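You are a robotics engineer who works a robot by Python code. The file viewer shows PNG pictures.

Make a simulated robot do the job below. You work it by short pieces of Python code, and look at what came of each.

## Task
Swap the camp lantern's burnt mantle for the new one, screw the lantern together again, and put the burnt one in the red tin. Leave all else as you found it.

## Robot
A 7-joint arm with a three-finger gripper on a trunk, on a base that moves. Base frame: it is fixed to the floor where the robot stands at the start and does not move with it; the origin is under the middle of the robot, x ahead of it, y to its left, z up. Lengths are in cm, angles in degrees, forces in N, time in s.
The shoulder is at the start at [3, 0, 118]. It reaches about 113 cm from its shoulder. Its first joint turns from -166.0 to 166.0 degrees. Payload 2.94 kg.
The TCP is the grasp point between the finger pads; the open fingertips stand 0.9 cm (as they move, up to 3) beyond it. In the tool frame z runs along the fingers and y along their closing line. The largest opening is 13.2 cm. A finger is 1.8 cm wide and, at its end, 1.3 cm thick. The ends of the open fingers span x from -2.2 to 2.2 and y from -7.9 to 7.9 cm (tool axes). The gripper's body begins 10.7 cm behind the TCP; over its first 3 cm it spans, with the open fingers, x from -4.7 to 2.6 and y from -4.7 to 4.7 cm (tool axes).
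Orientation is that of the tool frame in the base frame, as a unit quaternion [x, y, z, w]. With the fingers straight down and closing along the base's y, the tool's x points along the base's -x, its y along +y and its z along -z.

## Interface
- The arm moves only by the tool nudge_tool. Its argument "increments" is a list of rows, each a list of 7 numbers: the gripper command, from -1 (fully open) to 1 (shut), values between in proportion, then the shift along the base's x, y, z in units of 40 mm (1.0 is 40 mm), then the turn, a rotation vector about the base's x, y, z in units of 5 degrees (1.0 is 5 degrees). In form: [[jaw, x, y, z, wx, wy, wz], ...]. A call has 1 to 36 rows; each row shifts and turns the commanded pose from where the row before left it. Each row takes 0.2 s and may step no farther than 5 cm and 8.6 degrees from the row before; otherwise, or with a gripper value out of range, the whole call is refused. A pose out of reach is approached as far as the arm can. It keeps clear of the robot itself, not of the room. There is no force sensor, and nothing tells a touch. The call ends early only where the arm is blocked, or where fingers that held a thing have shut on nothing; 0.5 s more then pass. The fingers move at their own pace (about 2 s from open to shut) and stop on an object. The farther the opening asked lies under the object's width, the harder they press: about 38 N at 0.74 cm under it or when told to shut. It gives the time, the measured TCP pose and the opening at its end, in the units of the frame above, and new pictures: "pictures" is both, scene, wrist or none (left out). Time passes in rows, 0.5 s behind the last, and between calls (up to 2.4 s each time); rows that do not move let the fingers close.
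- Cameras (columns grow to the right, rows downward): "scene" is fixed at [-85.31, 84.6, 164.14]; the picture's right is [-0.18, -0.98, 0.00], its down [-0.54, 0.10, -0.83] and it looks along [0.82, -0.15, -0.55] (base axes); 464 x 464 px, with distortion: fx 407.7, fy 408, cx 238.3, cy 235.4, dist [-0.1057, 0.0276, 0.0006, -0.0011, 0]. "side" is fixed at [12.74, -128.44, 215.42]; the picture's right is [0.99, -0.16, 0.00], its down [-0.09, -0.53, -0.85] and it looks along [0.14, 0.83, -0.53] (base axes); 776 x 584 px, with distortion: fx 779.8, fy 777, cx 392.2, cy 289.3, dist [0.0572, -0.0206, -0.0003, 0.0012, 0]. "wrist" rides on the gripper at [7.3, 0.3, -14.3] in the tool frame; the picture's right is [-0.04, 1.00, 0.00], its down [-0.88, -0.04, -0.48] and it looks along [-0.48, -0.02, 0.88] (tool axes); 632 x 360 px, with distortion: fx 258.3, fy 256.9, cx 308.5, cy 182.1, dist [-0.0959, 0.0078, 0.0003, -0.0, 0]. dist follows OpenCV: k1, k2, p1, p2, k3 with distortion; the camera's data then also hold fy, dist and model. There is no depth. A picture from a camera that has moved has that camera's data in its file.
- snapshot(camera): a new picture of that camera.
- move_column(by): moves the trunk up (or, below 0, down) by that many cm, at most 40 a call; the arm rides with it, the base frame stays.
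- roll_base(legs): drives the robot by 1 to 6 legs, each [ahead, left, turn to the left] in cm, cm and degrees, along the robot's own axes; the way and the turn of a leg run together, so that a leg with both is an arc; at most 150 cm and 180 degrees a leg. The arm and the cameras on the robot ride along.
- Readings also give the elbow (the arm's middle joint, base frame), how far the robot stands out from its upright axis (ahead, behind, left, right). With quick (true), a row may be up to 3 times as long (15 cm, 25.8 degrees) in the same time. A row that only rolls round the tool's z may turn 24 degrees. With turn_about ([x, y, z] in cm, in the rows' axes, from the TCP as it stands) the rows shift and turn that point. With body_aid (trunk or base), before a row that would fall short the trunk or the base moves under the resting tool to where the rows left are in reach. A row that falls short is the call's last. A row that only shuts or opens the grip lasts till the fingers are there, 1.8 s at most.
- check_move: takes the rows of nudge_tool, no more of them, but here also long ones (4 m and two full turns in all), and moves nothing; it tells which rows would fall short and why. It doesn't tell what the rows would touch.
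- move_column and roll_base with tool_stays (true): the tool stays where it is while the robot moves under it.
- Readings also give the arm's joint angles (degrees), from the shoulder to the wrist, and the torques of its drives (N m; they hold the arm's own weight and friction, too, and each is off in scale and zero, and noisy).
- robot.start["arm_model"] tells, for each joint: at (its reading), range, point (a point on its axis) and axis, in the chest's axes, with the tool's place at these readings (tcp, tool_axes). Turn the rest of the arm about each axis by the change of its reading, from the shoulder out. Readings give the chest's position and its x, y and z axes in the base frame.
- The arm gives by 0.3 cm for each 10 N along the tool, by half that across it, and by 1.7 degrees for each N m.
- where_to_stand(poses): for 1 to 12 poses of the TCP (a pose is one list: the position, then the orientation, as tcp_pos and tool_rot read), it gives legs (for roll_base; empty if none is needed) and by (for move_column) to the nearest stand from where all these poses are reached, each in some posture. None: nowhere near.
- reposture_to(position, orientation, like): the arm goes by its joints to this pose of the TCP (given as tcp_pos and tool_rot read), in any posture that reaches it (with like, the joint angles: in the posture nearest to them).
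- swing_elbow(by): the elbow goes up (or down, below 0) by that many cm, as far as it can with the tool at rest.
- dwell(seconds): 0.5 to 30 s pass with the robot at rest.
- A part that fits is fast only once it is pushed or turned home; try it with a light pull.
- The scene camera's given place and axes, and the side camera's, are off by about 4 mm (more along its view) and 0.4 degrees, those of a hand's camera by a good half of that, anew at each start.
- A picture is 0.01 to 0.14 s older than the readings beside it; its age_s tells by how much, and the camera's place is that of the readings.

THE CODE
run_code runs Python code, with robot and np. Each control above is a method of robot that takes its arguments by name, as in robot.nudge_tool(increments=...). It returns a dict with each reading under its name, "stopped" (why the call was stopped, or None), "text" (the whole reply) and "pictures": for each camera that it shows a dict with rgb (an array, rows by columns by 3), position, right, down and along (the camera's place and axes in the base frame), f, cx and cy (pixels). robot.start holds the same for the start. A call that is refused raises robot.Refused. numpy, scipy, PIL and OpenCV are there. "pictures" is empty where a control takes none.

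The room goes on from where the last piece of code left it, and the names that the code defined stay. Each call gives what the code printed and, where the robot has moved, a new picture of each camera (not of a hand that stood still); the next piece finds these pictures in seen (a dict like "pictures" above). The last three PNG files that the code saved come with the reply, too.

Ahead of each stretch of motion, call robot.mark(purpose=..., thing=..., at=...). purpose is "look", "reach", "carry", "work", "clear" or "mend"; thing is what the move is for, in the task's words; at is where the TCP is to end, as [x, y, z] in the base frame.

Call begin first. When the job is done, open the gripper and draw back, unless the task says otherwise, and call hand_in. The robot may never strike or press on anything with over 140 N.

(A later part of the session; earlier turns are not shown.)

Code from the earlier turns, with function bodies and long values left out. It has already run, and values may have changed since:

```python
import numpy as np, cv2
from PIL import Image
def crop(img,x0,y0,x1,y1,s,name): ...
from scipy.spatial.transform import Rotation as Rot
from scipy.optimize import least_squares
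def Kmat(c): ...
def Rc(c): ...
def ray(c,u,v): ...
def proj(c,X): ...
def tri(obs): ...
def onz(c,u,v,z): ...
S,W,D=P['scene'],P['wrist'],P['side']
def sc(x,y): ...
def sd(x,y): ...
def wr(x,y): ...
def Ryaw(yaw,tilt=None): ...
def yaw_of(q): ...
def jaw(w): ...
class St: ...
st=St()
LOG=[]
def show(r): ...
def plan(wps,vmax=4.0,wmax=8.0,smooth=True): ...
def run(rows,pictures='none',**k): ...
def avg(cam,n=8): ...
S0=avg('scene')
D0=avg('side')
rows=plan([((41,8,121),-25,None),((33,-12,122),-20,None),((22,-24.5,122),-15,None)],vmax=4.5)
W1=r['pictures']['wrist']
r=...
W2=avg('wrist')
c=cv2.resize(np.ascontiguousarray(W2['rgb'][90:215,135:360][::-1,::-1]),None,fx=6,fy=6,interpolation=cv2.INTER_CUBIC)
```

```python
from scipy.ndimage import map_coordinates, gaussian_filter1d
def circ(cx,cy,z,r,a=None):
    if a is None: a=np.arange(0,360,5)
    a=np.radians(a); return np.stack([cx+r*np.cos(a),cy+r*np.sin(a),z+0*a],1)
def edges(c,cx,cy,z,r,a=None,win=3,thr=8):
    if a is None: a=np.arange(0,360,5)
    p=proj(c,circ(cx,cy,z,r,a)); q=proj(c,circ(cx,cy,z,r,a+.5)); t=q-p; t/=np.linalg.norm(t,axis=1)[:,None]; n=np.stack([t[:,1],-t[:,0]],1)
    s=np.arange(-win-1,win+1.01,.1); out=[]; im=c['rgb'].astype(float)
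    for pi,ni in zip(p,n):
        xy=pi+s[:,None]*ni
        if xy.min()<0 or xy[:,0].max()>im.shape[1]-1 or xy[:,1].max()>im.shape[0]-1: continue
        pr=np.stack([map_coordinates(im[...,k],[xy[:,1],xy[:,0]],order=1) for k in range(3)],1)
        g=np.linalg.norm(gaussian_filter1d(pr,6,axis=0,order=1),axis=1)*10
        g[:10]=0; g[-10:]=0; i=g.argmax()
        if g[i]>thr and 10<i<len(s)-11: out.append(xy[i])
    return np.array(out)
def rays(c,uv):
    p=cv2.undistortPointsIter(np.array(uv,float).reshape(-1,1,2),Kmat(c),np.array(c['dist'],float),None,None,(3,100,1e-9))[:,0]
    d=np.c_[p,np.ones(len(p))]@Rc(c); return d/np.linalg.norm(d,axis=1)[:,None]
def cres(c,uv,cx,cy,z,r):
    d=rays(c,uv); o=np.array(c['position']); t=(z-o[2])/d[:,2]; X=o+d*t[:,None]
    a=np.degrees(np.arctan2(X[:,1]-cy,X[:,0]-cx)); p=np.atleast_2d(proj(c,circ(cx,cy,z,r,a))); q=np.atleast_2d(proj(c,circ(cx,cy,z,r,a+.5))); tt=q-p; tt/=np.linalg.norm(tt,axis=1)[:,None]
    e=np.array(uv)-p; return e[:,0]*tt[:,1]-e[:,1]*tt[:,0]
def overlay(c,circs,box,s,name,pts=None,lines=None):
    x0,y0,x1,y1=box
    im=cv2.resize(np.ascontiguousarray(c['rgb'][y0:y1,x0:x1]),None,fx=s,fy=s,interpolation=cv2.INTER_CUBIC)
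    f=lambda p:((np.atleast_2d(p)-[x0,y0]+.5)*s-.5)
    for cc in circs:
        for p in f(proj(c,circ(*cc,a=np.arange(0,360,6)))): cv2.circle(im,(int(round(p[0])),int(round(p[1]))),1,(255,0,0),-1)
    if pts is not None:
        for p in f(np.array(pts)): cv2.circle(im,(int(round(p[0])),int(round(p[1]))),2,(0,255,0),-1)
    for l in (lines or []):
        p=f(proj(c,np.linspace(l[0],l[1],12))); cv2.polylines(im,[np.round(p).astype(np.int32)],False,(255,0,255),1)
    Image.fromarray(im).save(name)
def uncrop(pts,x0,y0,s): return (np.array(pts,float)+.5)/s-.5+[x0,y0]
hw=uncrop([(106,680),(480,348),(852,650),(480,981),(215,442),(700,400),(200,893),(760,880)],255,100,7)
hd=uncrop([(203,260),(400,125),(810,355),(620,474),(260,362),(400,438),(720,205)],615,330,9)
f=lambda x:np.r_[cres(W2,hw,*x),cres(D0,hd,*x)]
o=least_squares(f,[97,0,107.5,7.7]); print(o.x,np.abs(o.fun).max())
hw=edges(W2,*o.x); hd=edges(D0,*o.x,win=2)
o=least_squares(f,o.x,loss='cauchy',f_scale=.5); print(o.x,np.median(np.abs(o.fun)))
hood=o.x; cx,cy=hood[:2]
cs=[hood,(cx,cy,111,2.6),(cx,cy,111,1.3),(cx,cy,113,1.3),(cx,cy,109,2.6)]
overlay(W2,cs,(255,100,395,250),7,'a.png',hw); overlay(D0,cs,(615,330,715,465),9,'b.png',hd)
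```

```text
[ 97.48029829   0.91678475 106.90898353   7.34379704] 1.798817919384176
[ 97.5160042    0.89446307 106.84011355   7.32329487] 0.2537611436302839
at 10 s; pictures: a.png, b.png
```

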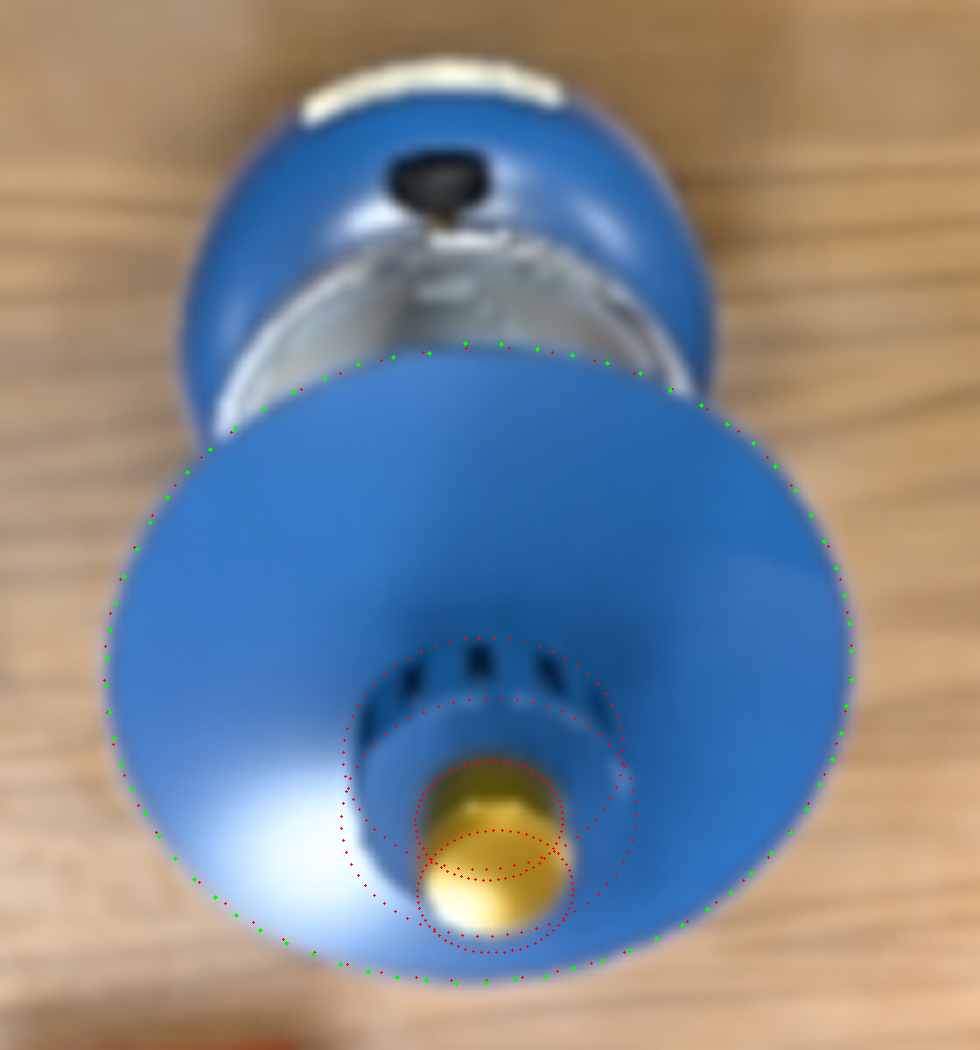

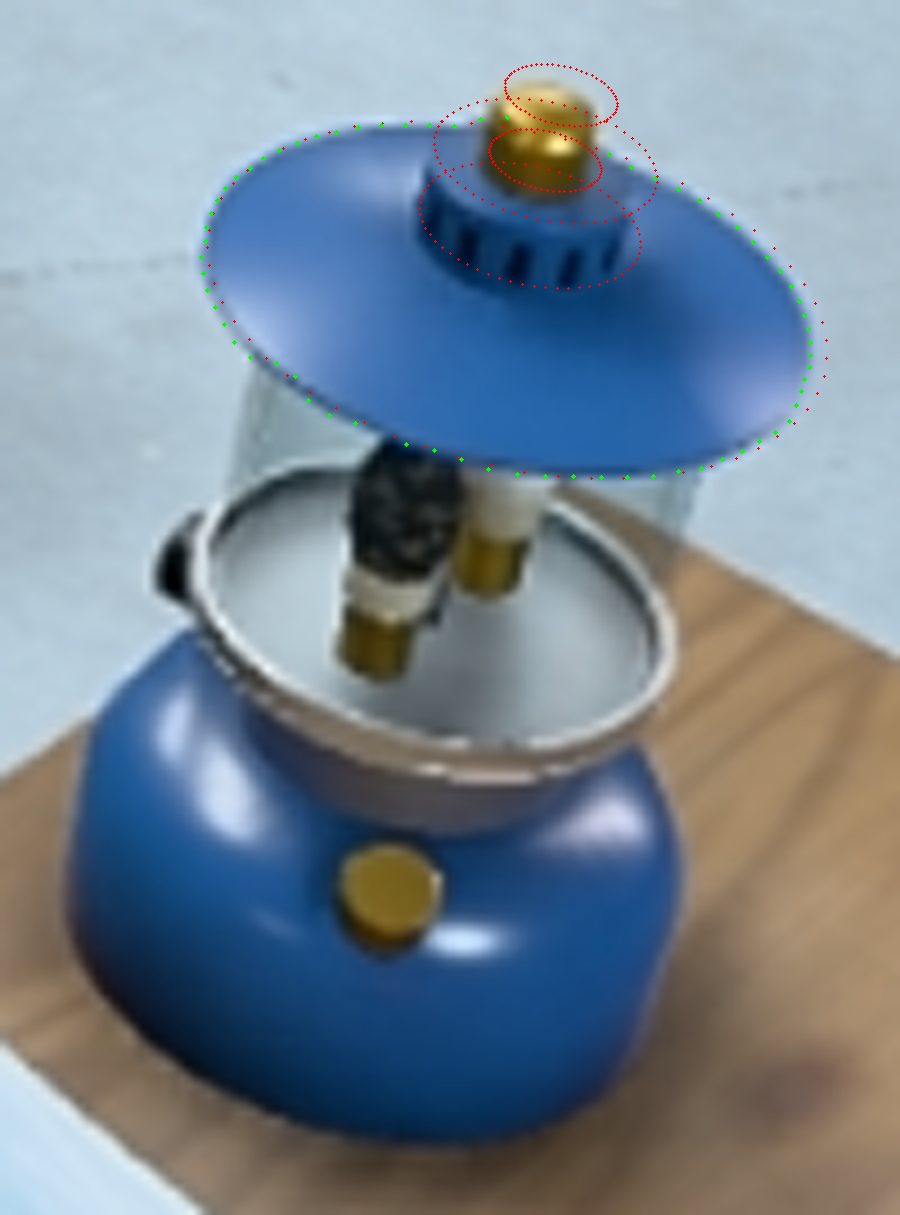

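```python
robot.mark(purpose='reach',thing="camp lantern's top nut",at=[97.3,1.2,119])
r=run(plan([((94.5,5,121),-80,jaw(9))],wmax=8.4))
W3=avg('wrist',6); W3['r']=r; D3=avg('side',4); D3['r']=r
r=run(plan([((97.3,1.2,119),-80,jaw(5))],wmax=8.4))
W4=avg('wrist',6); W4['r']=r; D4=avg('side',6); D4['r']=r
overlay(W3,cs,(160,40,480,320),4,'a.png'); overlay(W4,cs,(160,20,480,300),4,'b.png'); crop(D4['rgb'],620,230,740,400,7,'c.png')
```

```text
t 13.4 stopped None tcp [94.35, 5.14, 121.13] cmd [ 94.5   5.  121. ] yaw -140.5 z-axis [-0.003  0.001 -1.   ] w 9.13
  q [52.8, -15.8, 16.7, 114.4, 0.0, 64.7, 87.1] tau [1.01, -6.22, -15.0, -19.99, 0.14, -0.28, -0.07] base [68.62, 35.68, -0.5] chest [68.96, 35.28, 117.82]
t 16.2 stopped None tcp [97.23, 1.17, 119.02] cmd [ 97.3   1.2 119. ] yaw 139.1 z-axis [-0.002  0.001 -1.   ] w 5.03
  q [52.7, -9.5, 18.1, 109.2, 0.0, 62.3, 167.5] tau [1.07, -9.67, -16.87, -19.29, 0.05, -0.27, 0.01] base [68.62, 35.68, -0.5] chest [68.91, 35.19, 117.82]
at 16 s; pictures: scene, wrist, side, a.png, b.png, c.png
```

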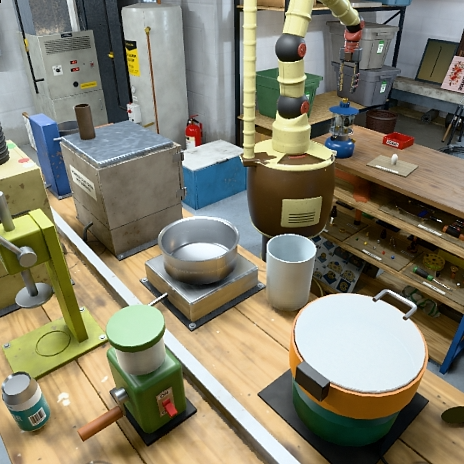

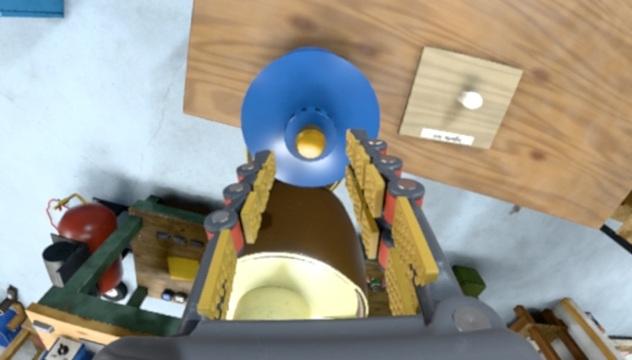

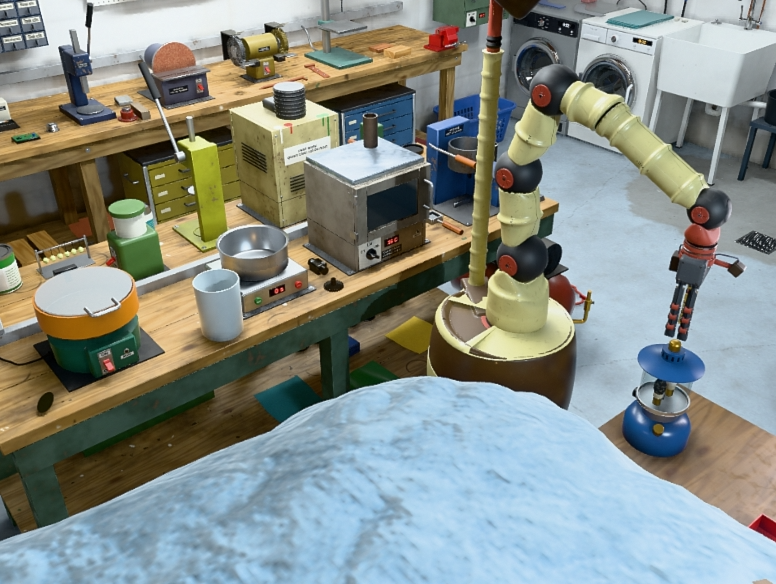

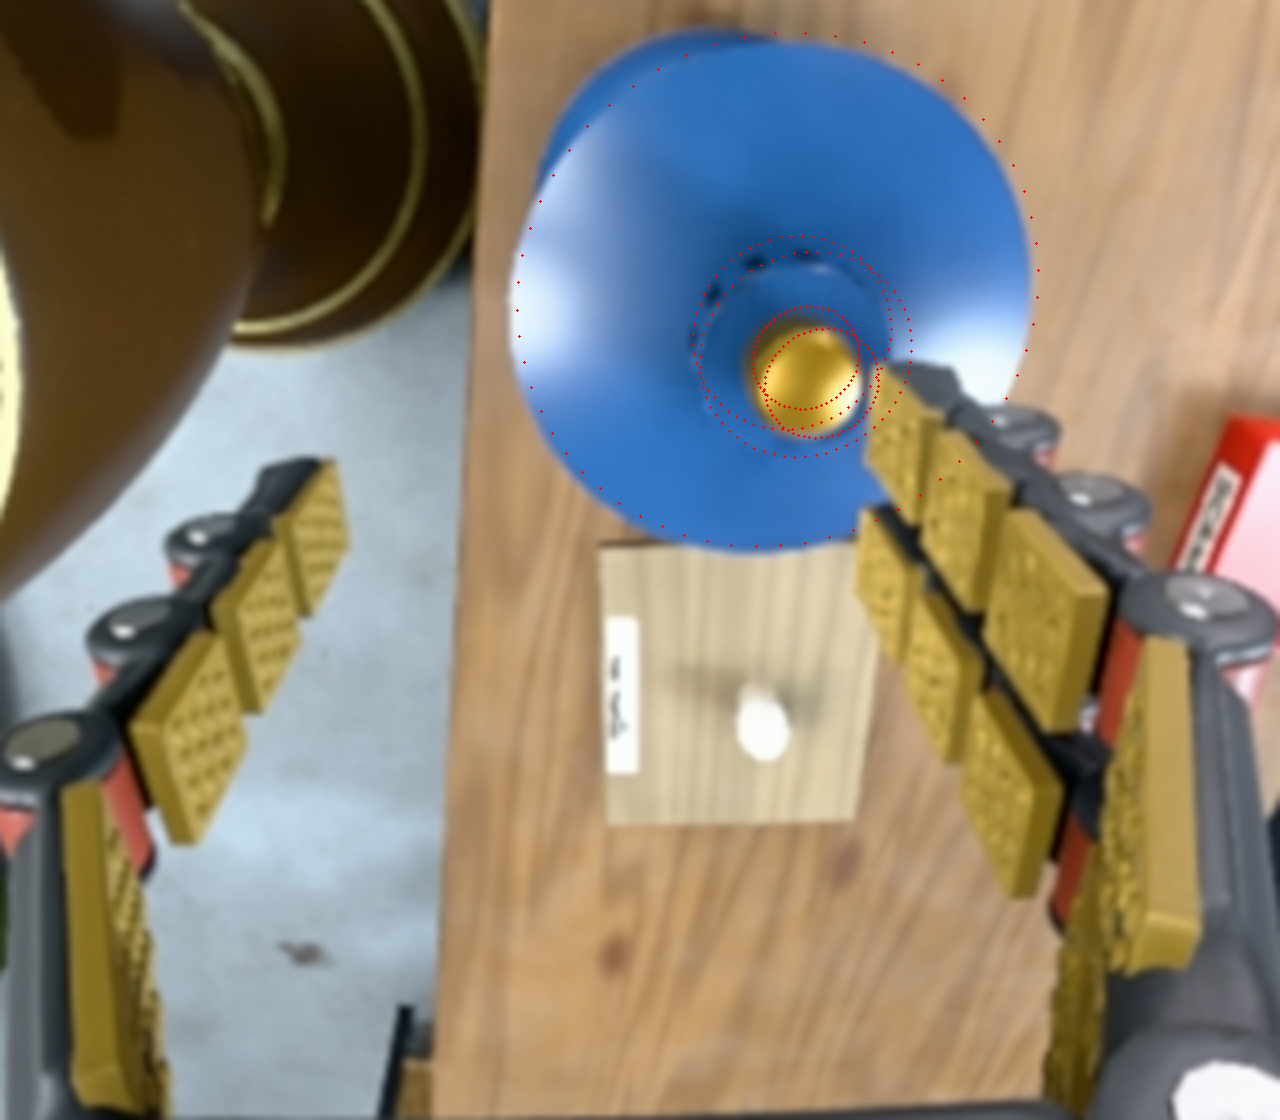

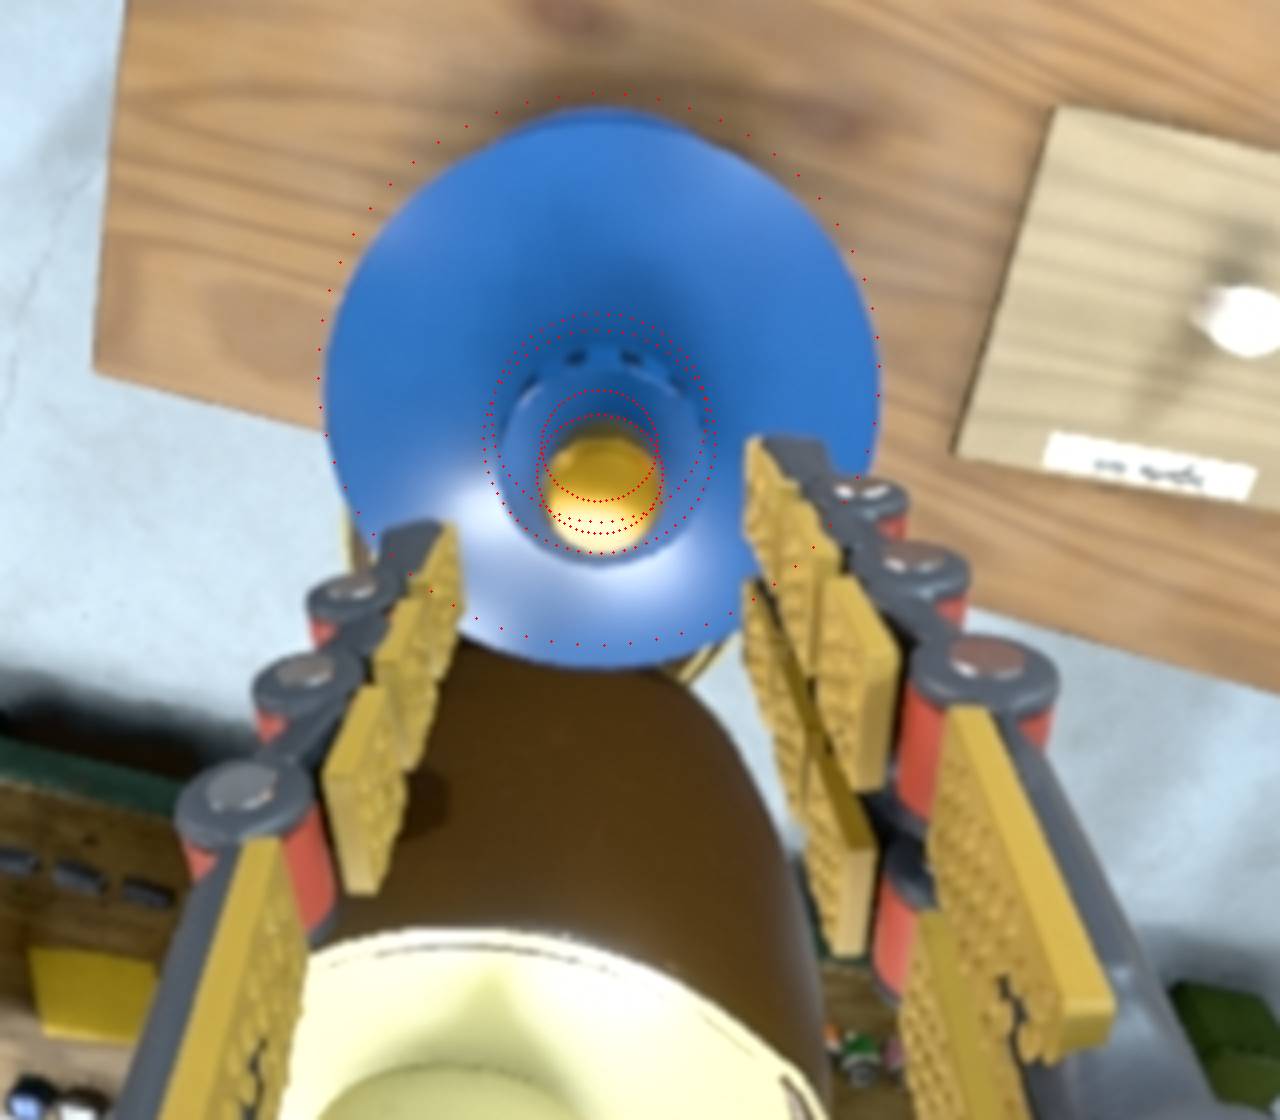

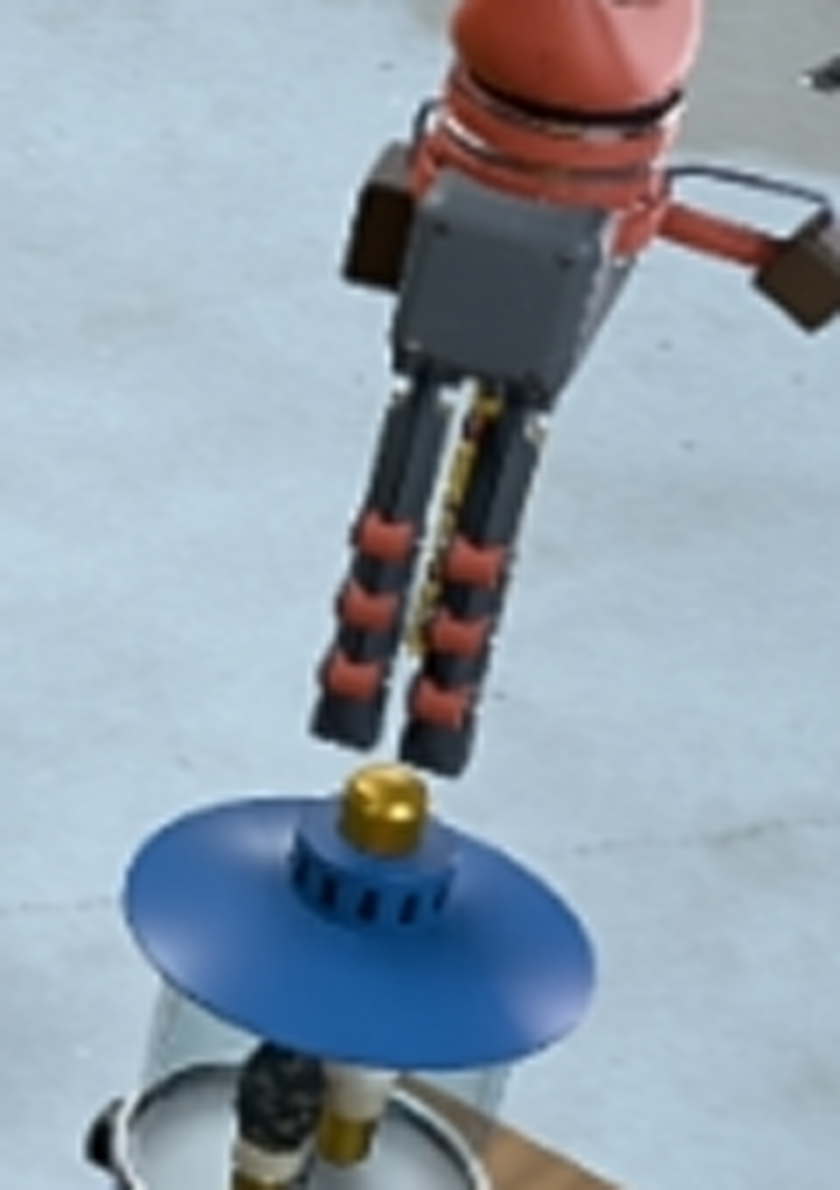

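```python
def tiles(items,name,h=12,s=12,cols=4):
    T=[]
    for c,u,v in items:
        u0,v0=int(round(u))-h,int(round(v))-h
        pad=np.pad(c['rgb'],((h+2,h+2),(h+2,h+2),(0,0)))
        t=cv2.resize(np.ascontiguousarray(pad[v0+h+2:v0+3*h+3,u0+h+2:u0+3*h+3]),None,fx=s,fy=s,interpolation=cv2.INTER_CUBIC)
        p=(int((u-u0+.5)*s),int((v-v0+.5)*s)); cv2.drawMarker(t,p,(255,0,0),cv2.MARKER_CROSS,10,1)
        cv2.putText(t,'%.1f,%.1f'%(u,v),(3,14),0,.5,(255,0,255),1); t[-1]=0;t[:,-1]=0; T.append(t)
    while len(T)%cols: T.append(0*T[0])
    Image.fromarray(np.vstack([np.hstack(T[i:i+cols]) for i in range(0,len(T),cols)])).save(name)
def U(c,x,y,x0,y0,s): return (c,*uncrop([(x,y)],x0,y0,s)[0])
card={ 'c1':[(W2,228.2,138.2),U(W3,600,545,160,40,4),U(W4,958,455,160,20,4),(W1,568.5,144.5)],
 'c2':[(W2,250.2,201),U(W4,1057,105,160,20,4),(W1,553.5,200.5)],
 'c3':[U(W3,856,820,160,40,4),(W4,522.5,70),wr(160,215)],
 'c4':[(W2,146.3,157.2),U(W3,607,824,160,40,4),(W4,489.5,149),(W1,490,157),wr(245,90)]}
it=[o for v in card.values() for o in v]
tiles(it,'a.png')
for k,v in card.items(): print(k,tri(v))
crop(W3['rgb'],0,0,632,360,2,'b.png'); crop(W4['rgb'],0,0,632,360,2,'c.png')
```

```text
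c1 (array([80.08, -6.09, 86.1 ]), [0.14, 0.2, 0.29, 0.09])
c2 (array([ 89.79, -18.3 ,  86.33]), [0.06, 0.02, 0.04])
c3 (array([ 74.2 , -30.86,  85.68]), [0.27, 0.22, 0.41])
c4 (array([ 64.53, -18.39,  85.93]), [0.22, 0.07, 0.44, 0.05, 0.35])
at 16 s; pictures: a.png, b.png, c.png
```

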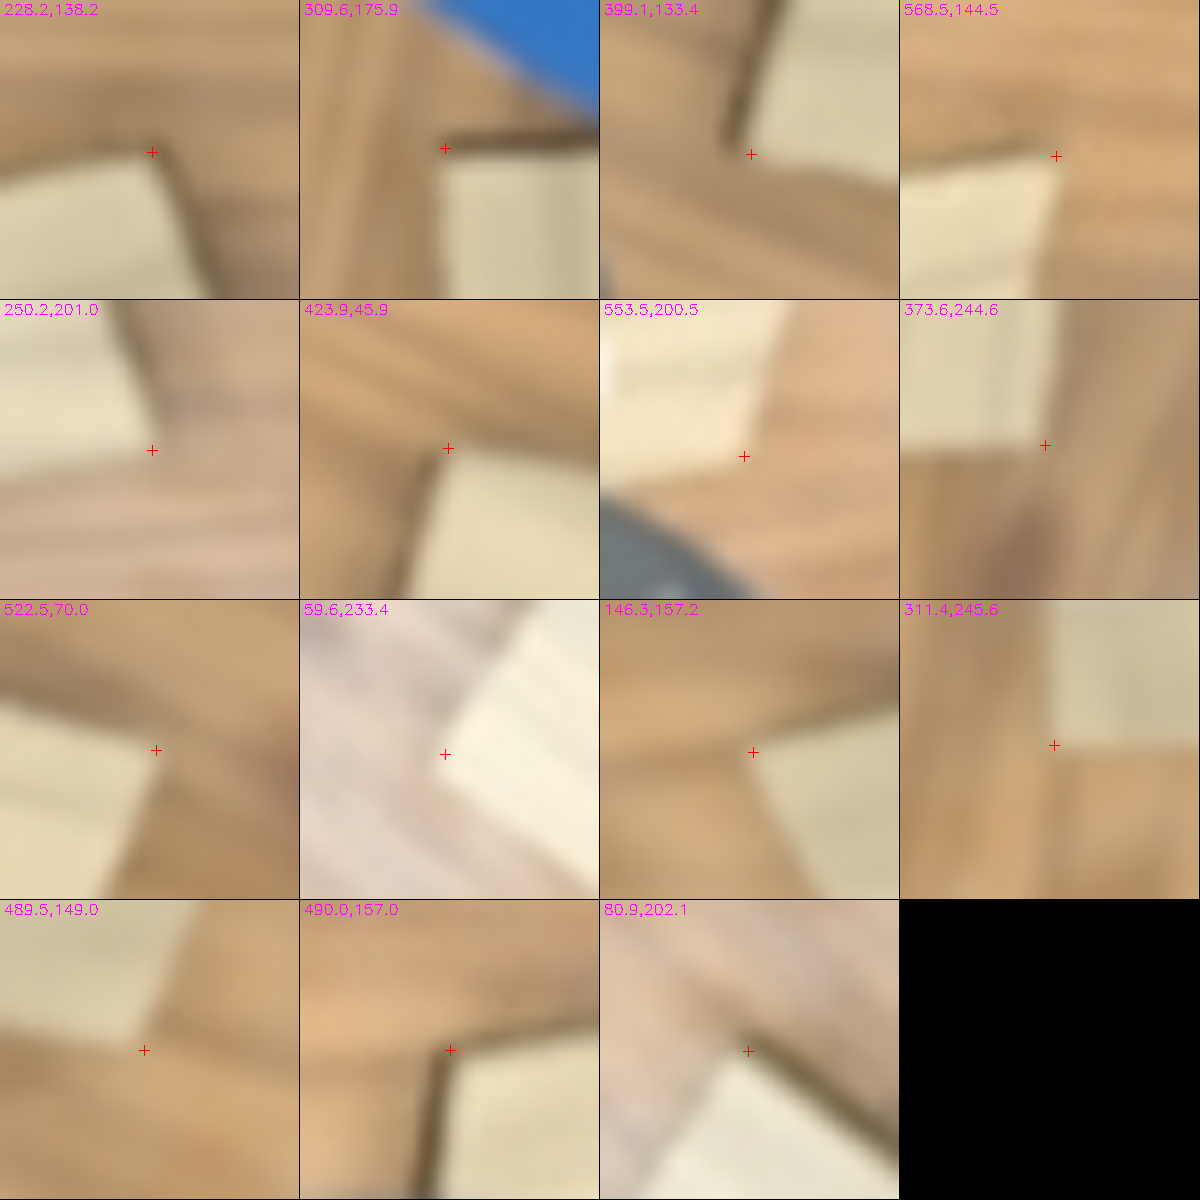

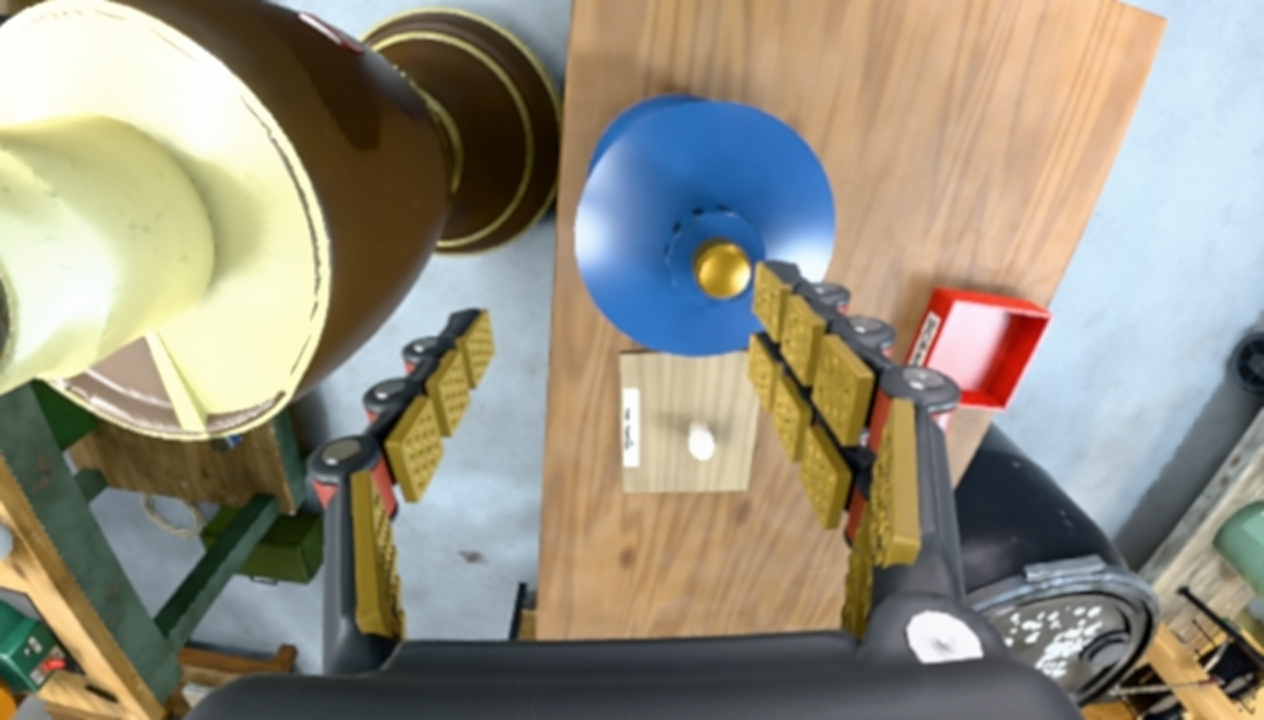

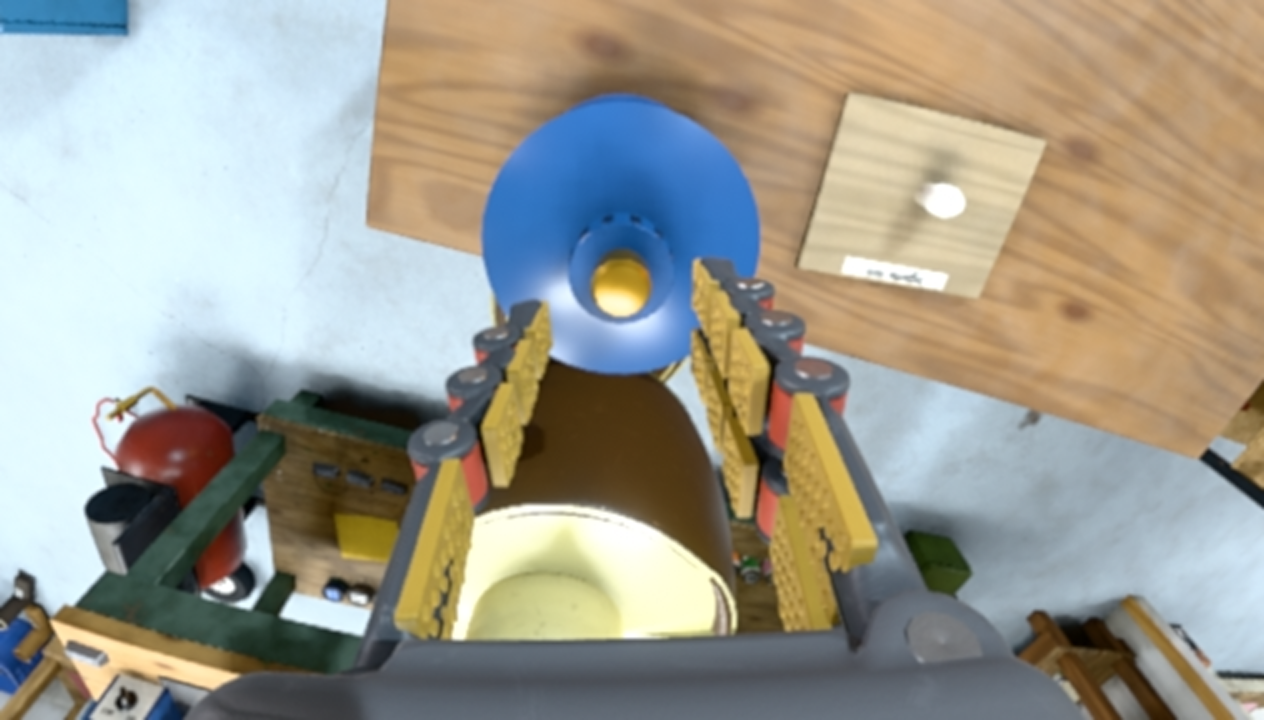

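```python
def adj(c,e):
    """e: shift (cm) and rotation (deg) in the camera's own axes"""
    R=Rc(c); c2=dict(c); c2['position']=np.array(c['position'])+R.T@e[:3]
    R2=Rot.from_rotvec(e[3:6],degrees=True).as_matrix()@R
    c2['right'],c2['down'],c2['along']=R2; return c2
V={'W':W,'W1':W1,'W2':W2,'W3':W3,'W4':W4,'D':D0,'S':S0}
def h2(x,y): return ((x+.5)/2-.5,(y+.5)/2-.5)
PT={'c1':{'W2':(228,138.2),'W3':(309.3,176.2),'W4':(398.8,133.7),'W1':(568.8,144.3),'S':sc(537,593)[1:]},
 'c2':{'W2':(250.5,201),'W4':(423.8,45.8),'W1':(553.3,200.9),'S':sc(633,524)[1:]},
 'c3':{'W3':(373.8,244.9),'W4':(522.9,70),'W':(59,233.9),'S':sc(900,600)[1:]},
 'c4':{'W2':(146,157.2),'W3':(311.4,245.8),'W4':(489.2,149),'W1':(490.1,157),'W':(80.3,202),'S':sc(810,674)[1:]},
 'tFL':{'W2':(429,86.6),'W4':U(W4,92,371,160,20,4)[1:],'S':sc(20,464)[1:]},
 'tBL':{'W2':(402,279.5),'W3':h2(1166,17),'S':sc(445,310)[1:]},
 'tFR':{'W1':h2(529,243),'W4':h2(1198,459)},
 'knot':{'W2':(101.5,168),'W3':h2(627,556),'W4':h2(1076,311)},
 'spot':{'W2':(17.5,37.5),'W3':h2(470,556),'W4':h2(1031,417),'W1':h2(284,34)}}
PT0={k:tri([(V[n],*p) for n,p in v.items()])[0] for k,v in PT.items()}
def fitc(c,x,win=3,zfix=True,a=None):
    for w in (win,2):
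        e=edges(c,*x,win=w,a=a)
        o=least_squares(lambda y:cres(c,e,y[0],y[1],x[2],y[2]),[x[0],x[1],x[3]],loss='cauchy',f_scale=.4); x=[o.x[0],o.x[1],x[2],o.x[2]]
    return np.array(x),e[np.abs(o.fun)<.7]
HE={}
for n,x0 in dict(W2=hood,W3=[97.25,1.0,106.84,7.3],W4=[97.05,1.3,106.84,7.3],D=[97.3,1.0,106.84,7.15]).items():
    x,HE[n]=fitc(V[n],x0); print(n,x.round(3),len(HE[n]))
HE['S']=uncrop([(272,205),(483,217),(380,243),(440,238),(440,195)],290,80,7)
wn=[n for n in V if n[0]=='W']; keys=list(PT)
def cams(x):
    C={}
    for i,n in enumerate(wn): C[n]=adj(V[n],x[:6]+x[22+3*len(keys)+6*i:][:6])
    C['D']=adj(V['D'],x[6:12]); C['S']=adj(V['S'],x[12:18]); return C
def res(x):
    C=cams(x); r=[x[:3]/.15,x[3:6]/.2,x[6:9]/.4,x[9:12]/.3,x[12:15]/.4,x[15:18]/.3]
    for n,e in HE.items(): r.append(cres(C[n],e,*x[18:22])/(.8 if n!='S' else .6))
    for i,k in enumerate(keys):
        for n,p in PT[k].items(): r.append((proj(C[n],x[22+3*i:25+3*i])-p)/(.4 if k[0]=='c' else .8))
    for i,n in enumerate(wn): r.append(x[22+3*len(keys)+6*i:][:6]/np.array([.04]*3+[.08]*3)/(2 if n in('W','W1') else 1))
    return np.concatenate(r)
x0=np.r_[np.zeros(18),hood,np.concatenate([PT0[k] for k in keys]),np.zeros(6*len(wn))]
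o=least_squares(res,x0); x=o.x; sdv=np.sqrt(np.diag(np.linalg.inv(o.jac.T@o.jac)))
np.set_printoptions(suppress=True,precision=3,linewidth=150)
print('cost',o.cost,len(o.fun)); print('wrist',x[:6],sdv[:6]); print('side',x[6:12]); print('scene',x[12:18]); print('hood',x[18:22],sdv[18:22])
for i,k in enumerate(keys): print(k,x[22+3*i:25+3*i],sdv[22+3*i:25+3*i])
print(x[22+3*len(keys):].reshape(-1,6))
C=cams(x); eW,eD,eS=x[:6].copy(),x[6:12].copy(),x[12:18].copy(); hood=x[18:22].copy()
```

```text
W2 [ 97.536   0.884 106.84    7.327] 71
W3 [ 97.206   0.932 106.84    7.338] 56
W4 [ 96.943   1.324 106.84    7.359] 53
D [ 97.224   0.842 106.84    7.242] 64
cost 29.139439046047947 365
wrist [-0.037 -0.096 -0.039  0.016  0.128 -0.018] [0.046 0.091 0.133 0.082 0.074 0.109]
side [ 0.131 -0.257  0.238 -0.107  0.027  0.008]
scene [-0.102  0.139 -0.196  0.101  0.27  -0.14 ]
hood [ 97.232   1.204 107.346   7.209] [0.042 0.041 0.175 0.024]
c1 [79.907 -6.039 85.836] [0.08  0.073 0.224]
c2 [ 89.81  -18.407  85.949] [0.089 0.096 0.238]
c3 [ 74.213 -30.817  85.917] [0.123 0.128 0.233]
c4 [ 64.365 -18.408  85.898] [0.102 0.088 0.203]
tFL [111.421  21.551  84.518] [0.175 0.159 0.392]
tBL [138.934 -25.067  85.391] [0.616 0.524 0.719]
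tFR [ 16.875 -34.716  85.168] [0.208 0.227 0.348]
knot [ 54.103 -26.973  84.899] [0.442 0.355 0.553]
spot [-59.988 -40.723  -0.3  ] [1.18  0.525 1.293]
[[-0.     0.004 -0.008  0.046  0.059  0.035]
 [ 0.011  0.006  0.005 -0.017  0.038  0.11 ]
 [ 0.01   0.    -0.008 -0.011 -0.022 -0.044]
 [-0.018  0.016  0.003  0.044 -0.02   0.058]
 [ 0.003 -0.026  0.003 -0.038  0.038 -0.053]]
at 16 s; pictures: none, as the robot has not moved
```

```python
cx,cy=hood[:2]
def Wc(c): return adj(c,eW)
def Dc(c): return adj(c,eD)
def Sc(c): return adj(c,eS)
def toolcam(c):
    r=c['r']; R=Rot.from_quat(r['tool_rot']).as_matrix(); c2=Wc(c); t=dict(c2)
    t['position']=R.T@(c2['position']-np.array(r['tcp_pos']))
    for k in('right','down','along'): t[k]=R.T@c2[k]
    return t
def onax(c,u,v,ax,val):
    o,d=ray(c,u,v); return (o+d*(val-o[ax])/d[ax]).round(2)
T4=toolcam(W4); print(T4['position'],T4['right'],T4['down'],T4['along'])
for nm,(x_,y_),xv in [('thumb near',(456,523),.9),('thumb far',(464,603),-.9),('f1 near',(746,438),2.2),('f1 far',(745,533),.4),('f2 near',(743,580),-.4),('f2 far',(745,655),-2.2)]:
    u,v=uncrop([(x_,y_)],160,20,4)[0]; print(nm,onax(T4,u,v,0,xv),onax(T4,u,v,2,2.9))
T3=toolcam(W3)
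for nm,(x_,y_),xv in [('thumb near',(335,460),.9),('thumb far',(351,545),-.9),('f1 near',(873,360),2.2),('f1 far',(866,458),.4),('f2 near',(860,510),-.4),('f2 far',(856,588),-2.2)]:
    u,v=uncrop([(x_,y_)],160,40,4)[0]; print(nm,onax(T3,u,v,0,xv))
cs=[hood,(cx,cy,110.9,2.4),(cx,cy,110.9,1.25),(cx,cy,112.5,1.25),(cx,cy,113.0,.7),(cx,cy,109.1,2.4)]
overlay(C['W2'],cs,(285,175,365,250),13,'a.png'); overlay(C['D'],cs,(650,330,700,375),22,'b.png'); overlay(C['W4'],cs,(270,95,350,175),13,'c.png')
```

```text
[  7.476   0.216 -14.502] [-0.043  0.999  0.003] [-0.879 -0.037 -0.476] [-0.475 -0.023  0.879]
thumb near [ 0.9  -2.59  2.6 ] [ 0.79 -2.63  2.9 ]
thumb far [-0.9  -2.68  3.06] [-0.82 -2.65  2.9 ]
f1 near [2.2  2.53 2.75] [2.15 2.55 2.9 ]
f1 far [0.4  2.56 2.83] [0.37 2.57 2.9 ]
f2 near [-0.4   2.51  2.54] [-0.57  2.56  2.9 ]
f2 far [-2.2   2.64  2.97] [-2.16  2.63  2.9 ]
thumb near [ 0.9  -4.35  2.04]
thumb far [-0.9  -4.41  2.34]
f1 near [2.2  4.83 2.32]
f1 far [0.4  4.86 2.37]
f2 near [-0.4   4.72  1.93]
f2 far [-2.2   4.87  2.31]
at 16 s; pictures: a.png, b.png, c.png
```

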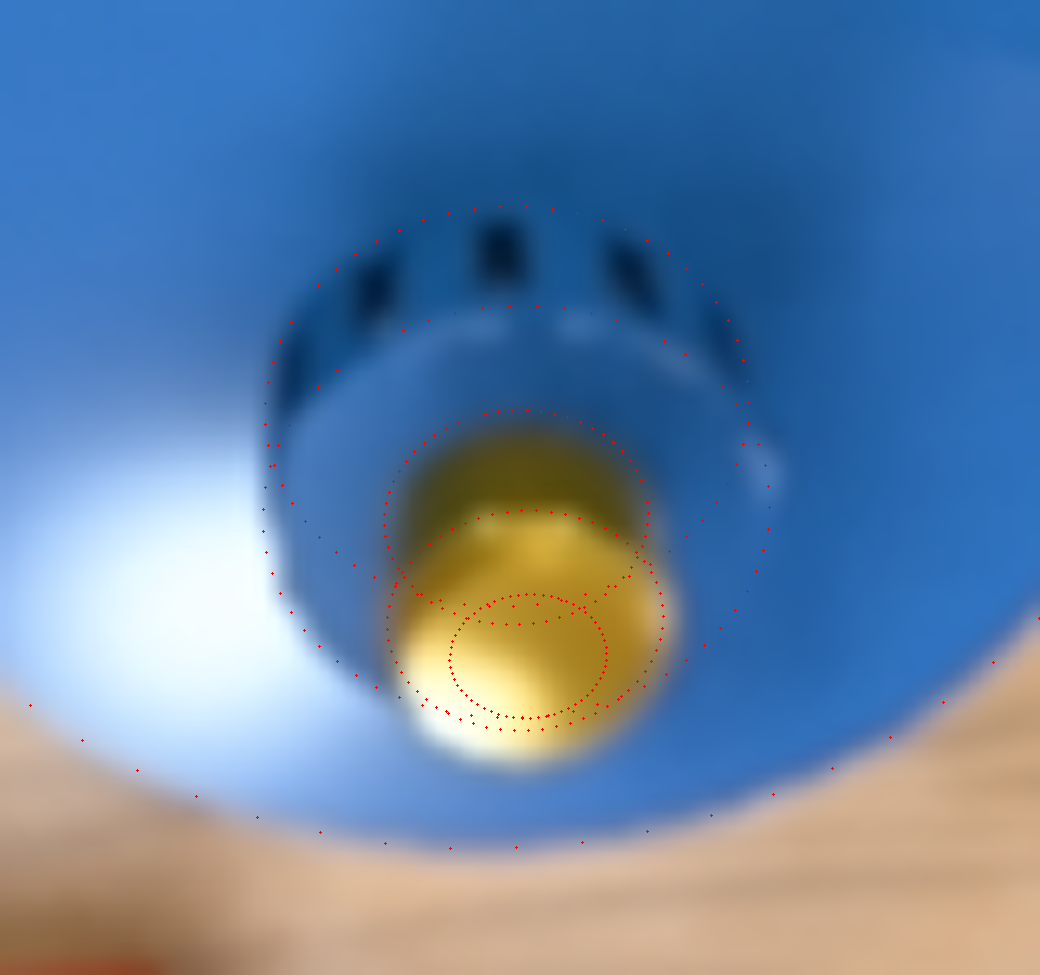

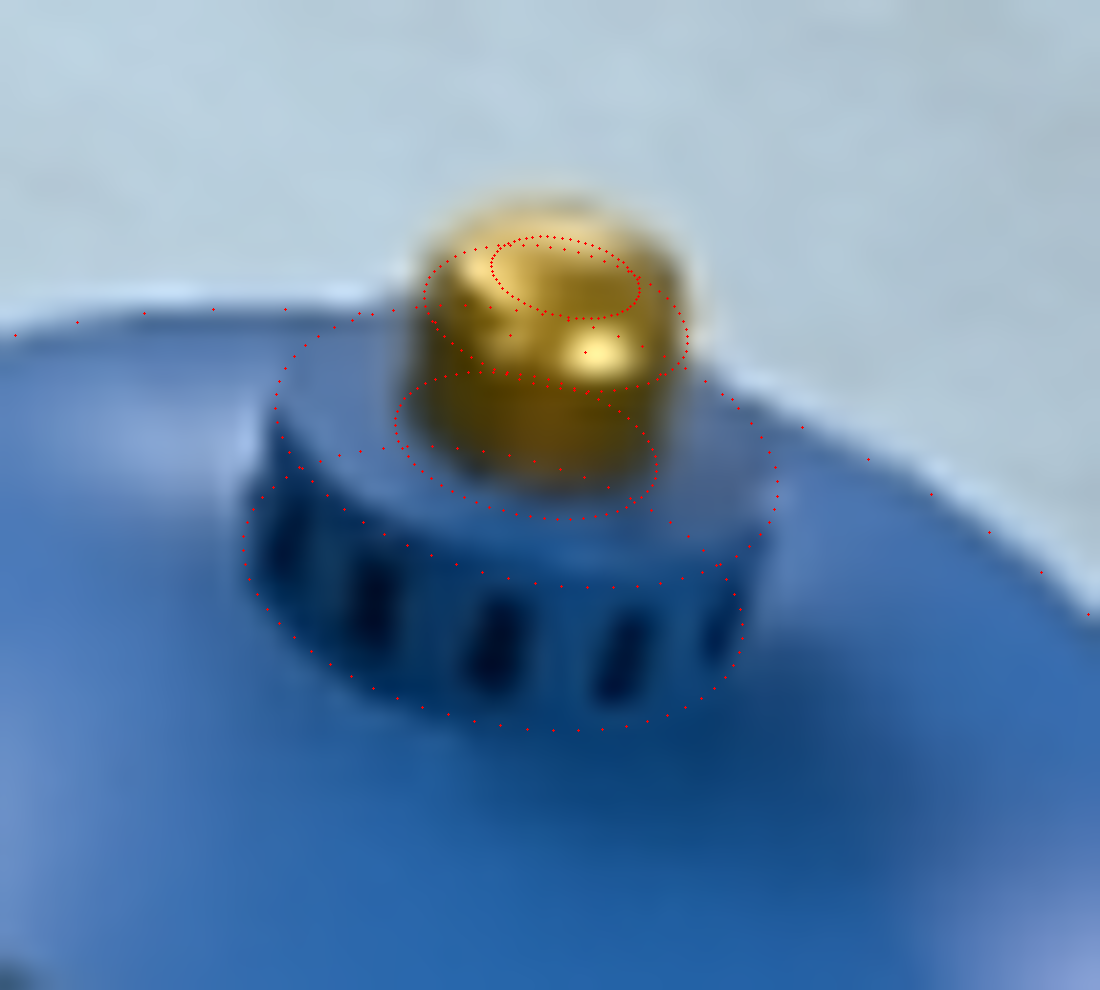

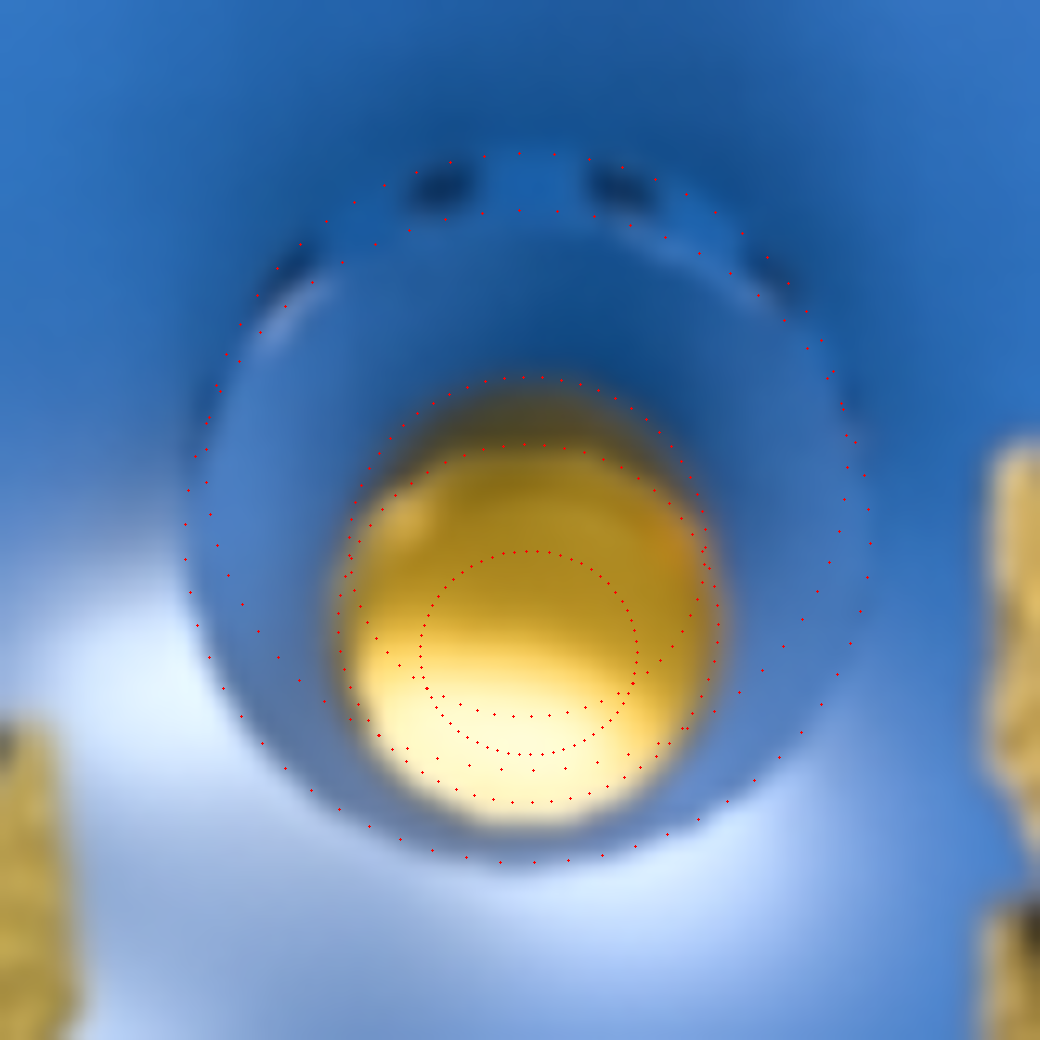

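```python
s=robot.snapshot(camera='wrist'); print(s['text']); print(s.keys())
robot.mark(purpose='reach',thing="camp lantern's top nut",at=[97.23,1.2,114.45])
r=run(plan([((97.27,1.22,114.45),0,None)],vmax=2)); 
W5=avg('wrist',6); W5['r']=r; D5=avg('side',6)
cs=[hood,(cx,cy,111.05,2.4),(cx,cy,111.1,1.25),(cx,cy,113.0,1.25)]
overlay(Wc(W5),cs,(220,80,400,240),6,'a.png'); overlay(Dc(D5),cs,(645,305,715,375),14,'b.png')
print(fitc(Wc(W5),hood)[0], toolcam(W5)['position'])
```

```text
taken
dict_keys(['stopped', 'text', 'taken', 'pictures'])
t 17.5 stopped None tcp [97.11, 1.45, 114.37] cmd [ 97.27   1.22 114.45] yaw 139.3 z-axis [-0.004  0.001 -1.   ] w 5.03
  q [52.7, -8.5, 21.2, 111.5, 0.0, 55.9, 167.4] tau [1.58, -10.08, -17.39, -18.73, 0.1, -0.28, 0.0] base [68.62, 35.68, -0.5] chest [68.93, 35.2, 117.82]
[ 97.211   1.143 107.346   7.173] [  7.71    0.349 -14.376]
at 18 s; pictures: scene, wrist, side, a.png, b.png
```

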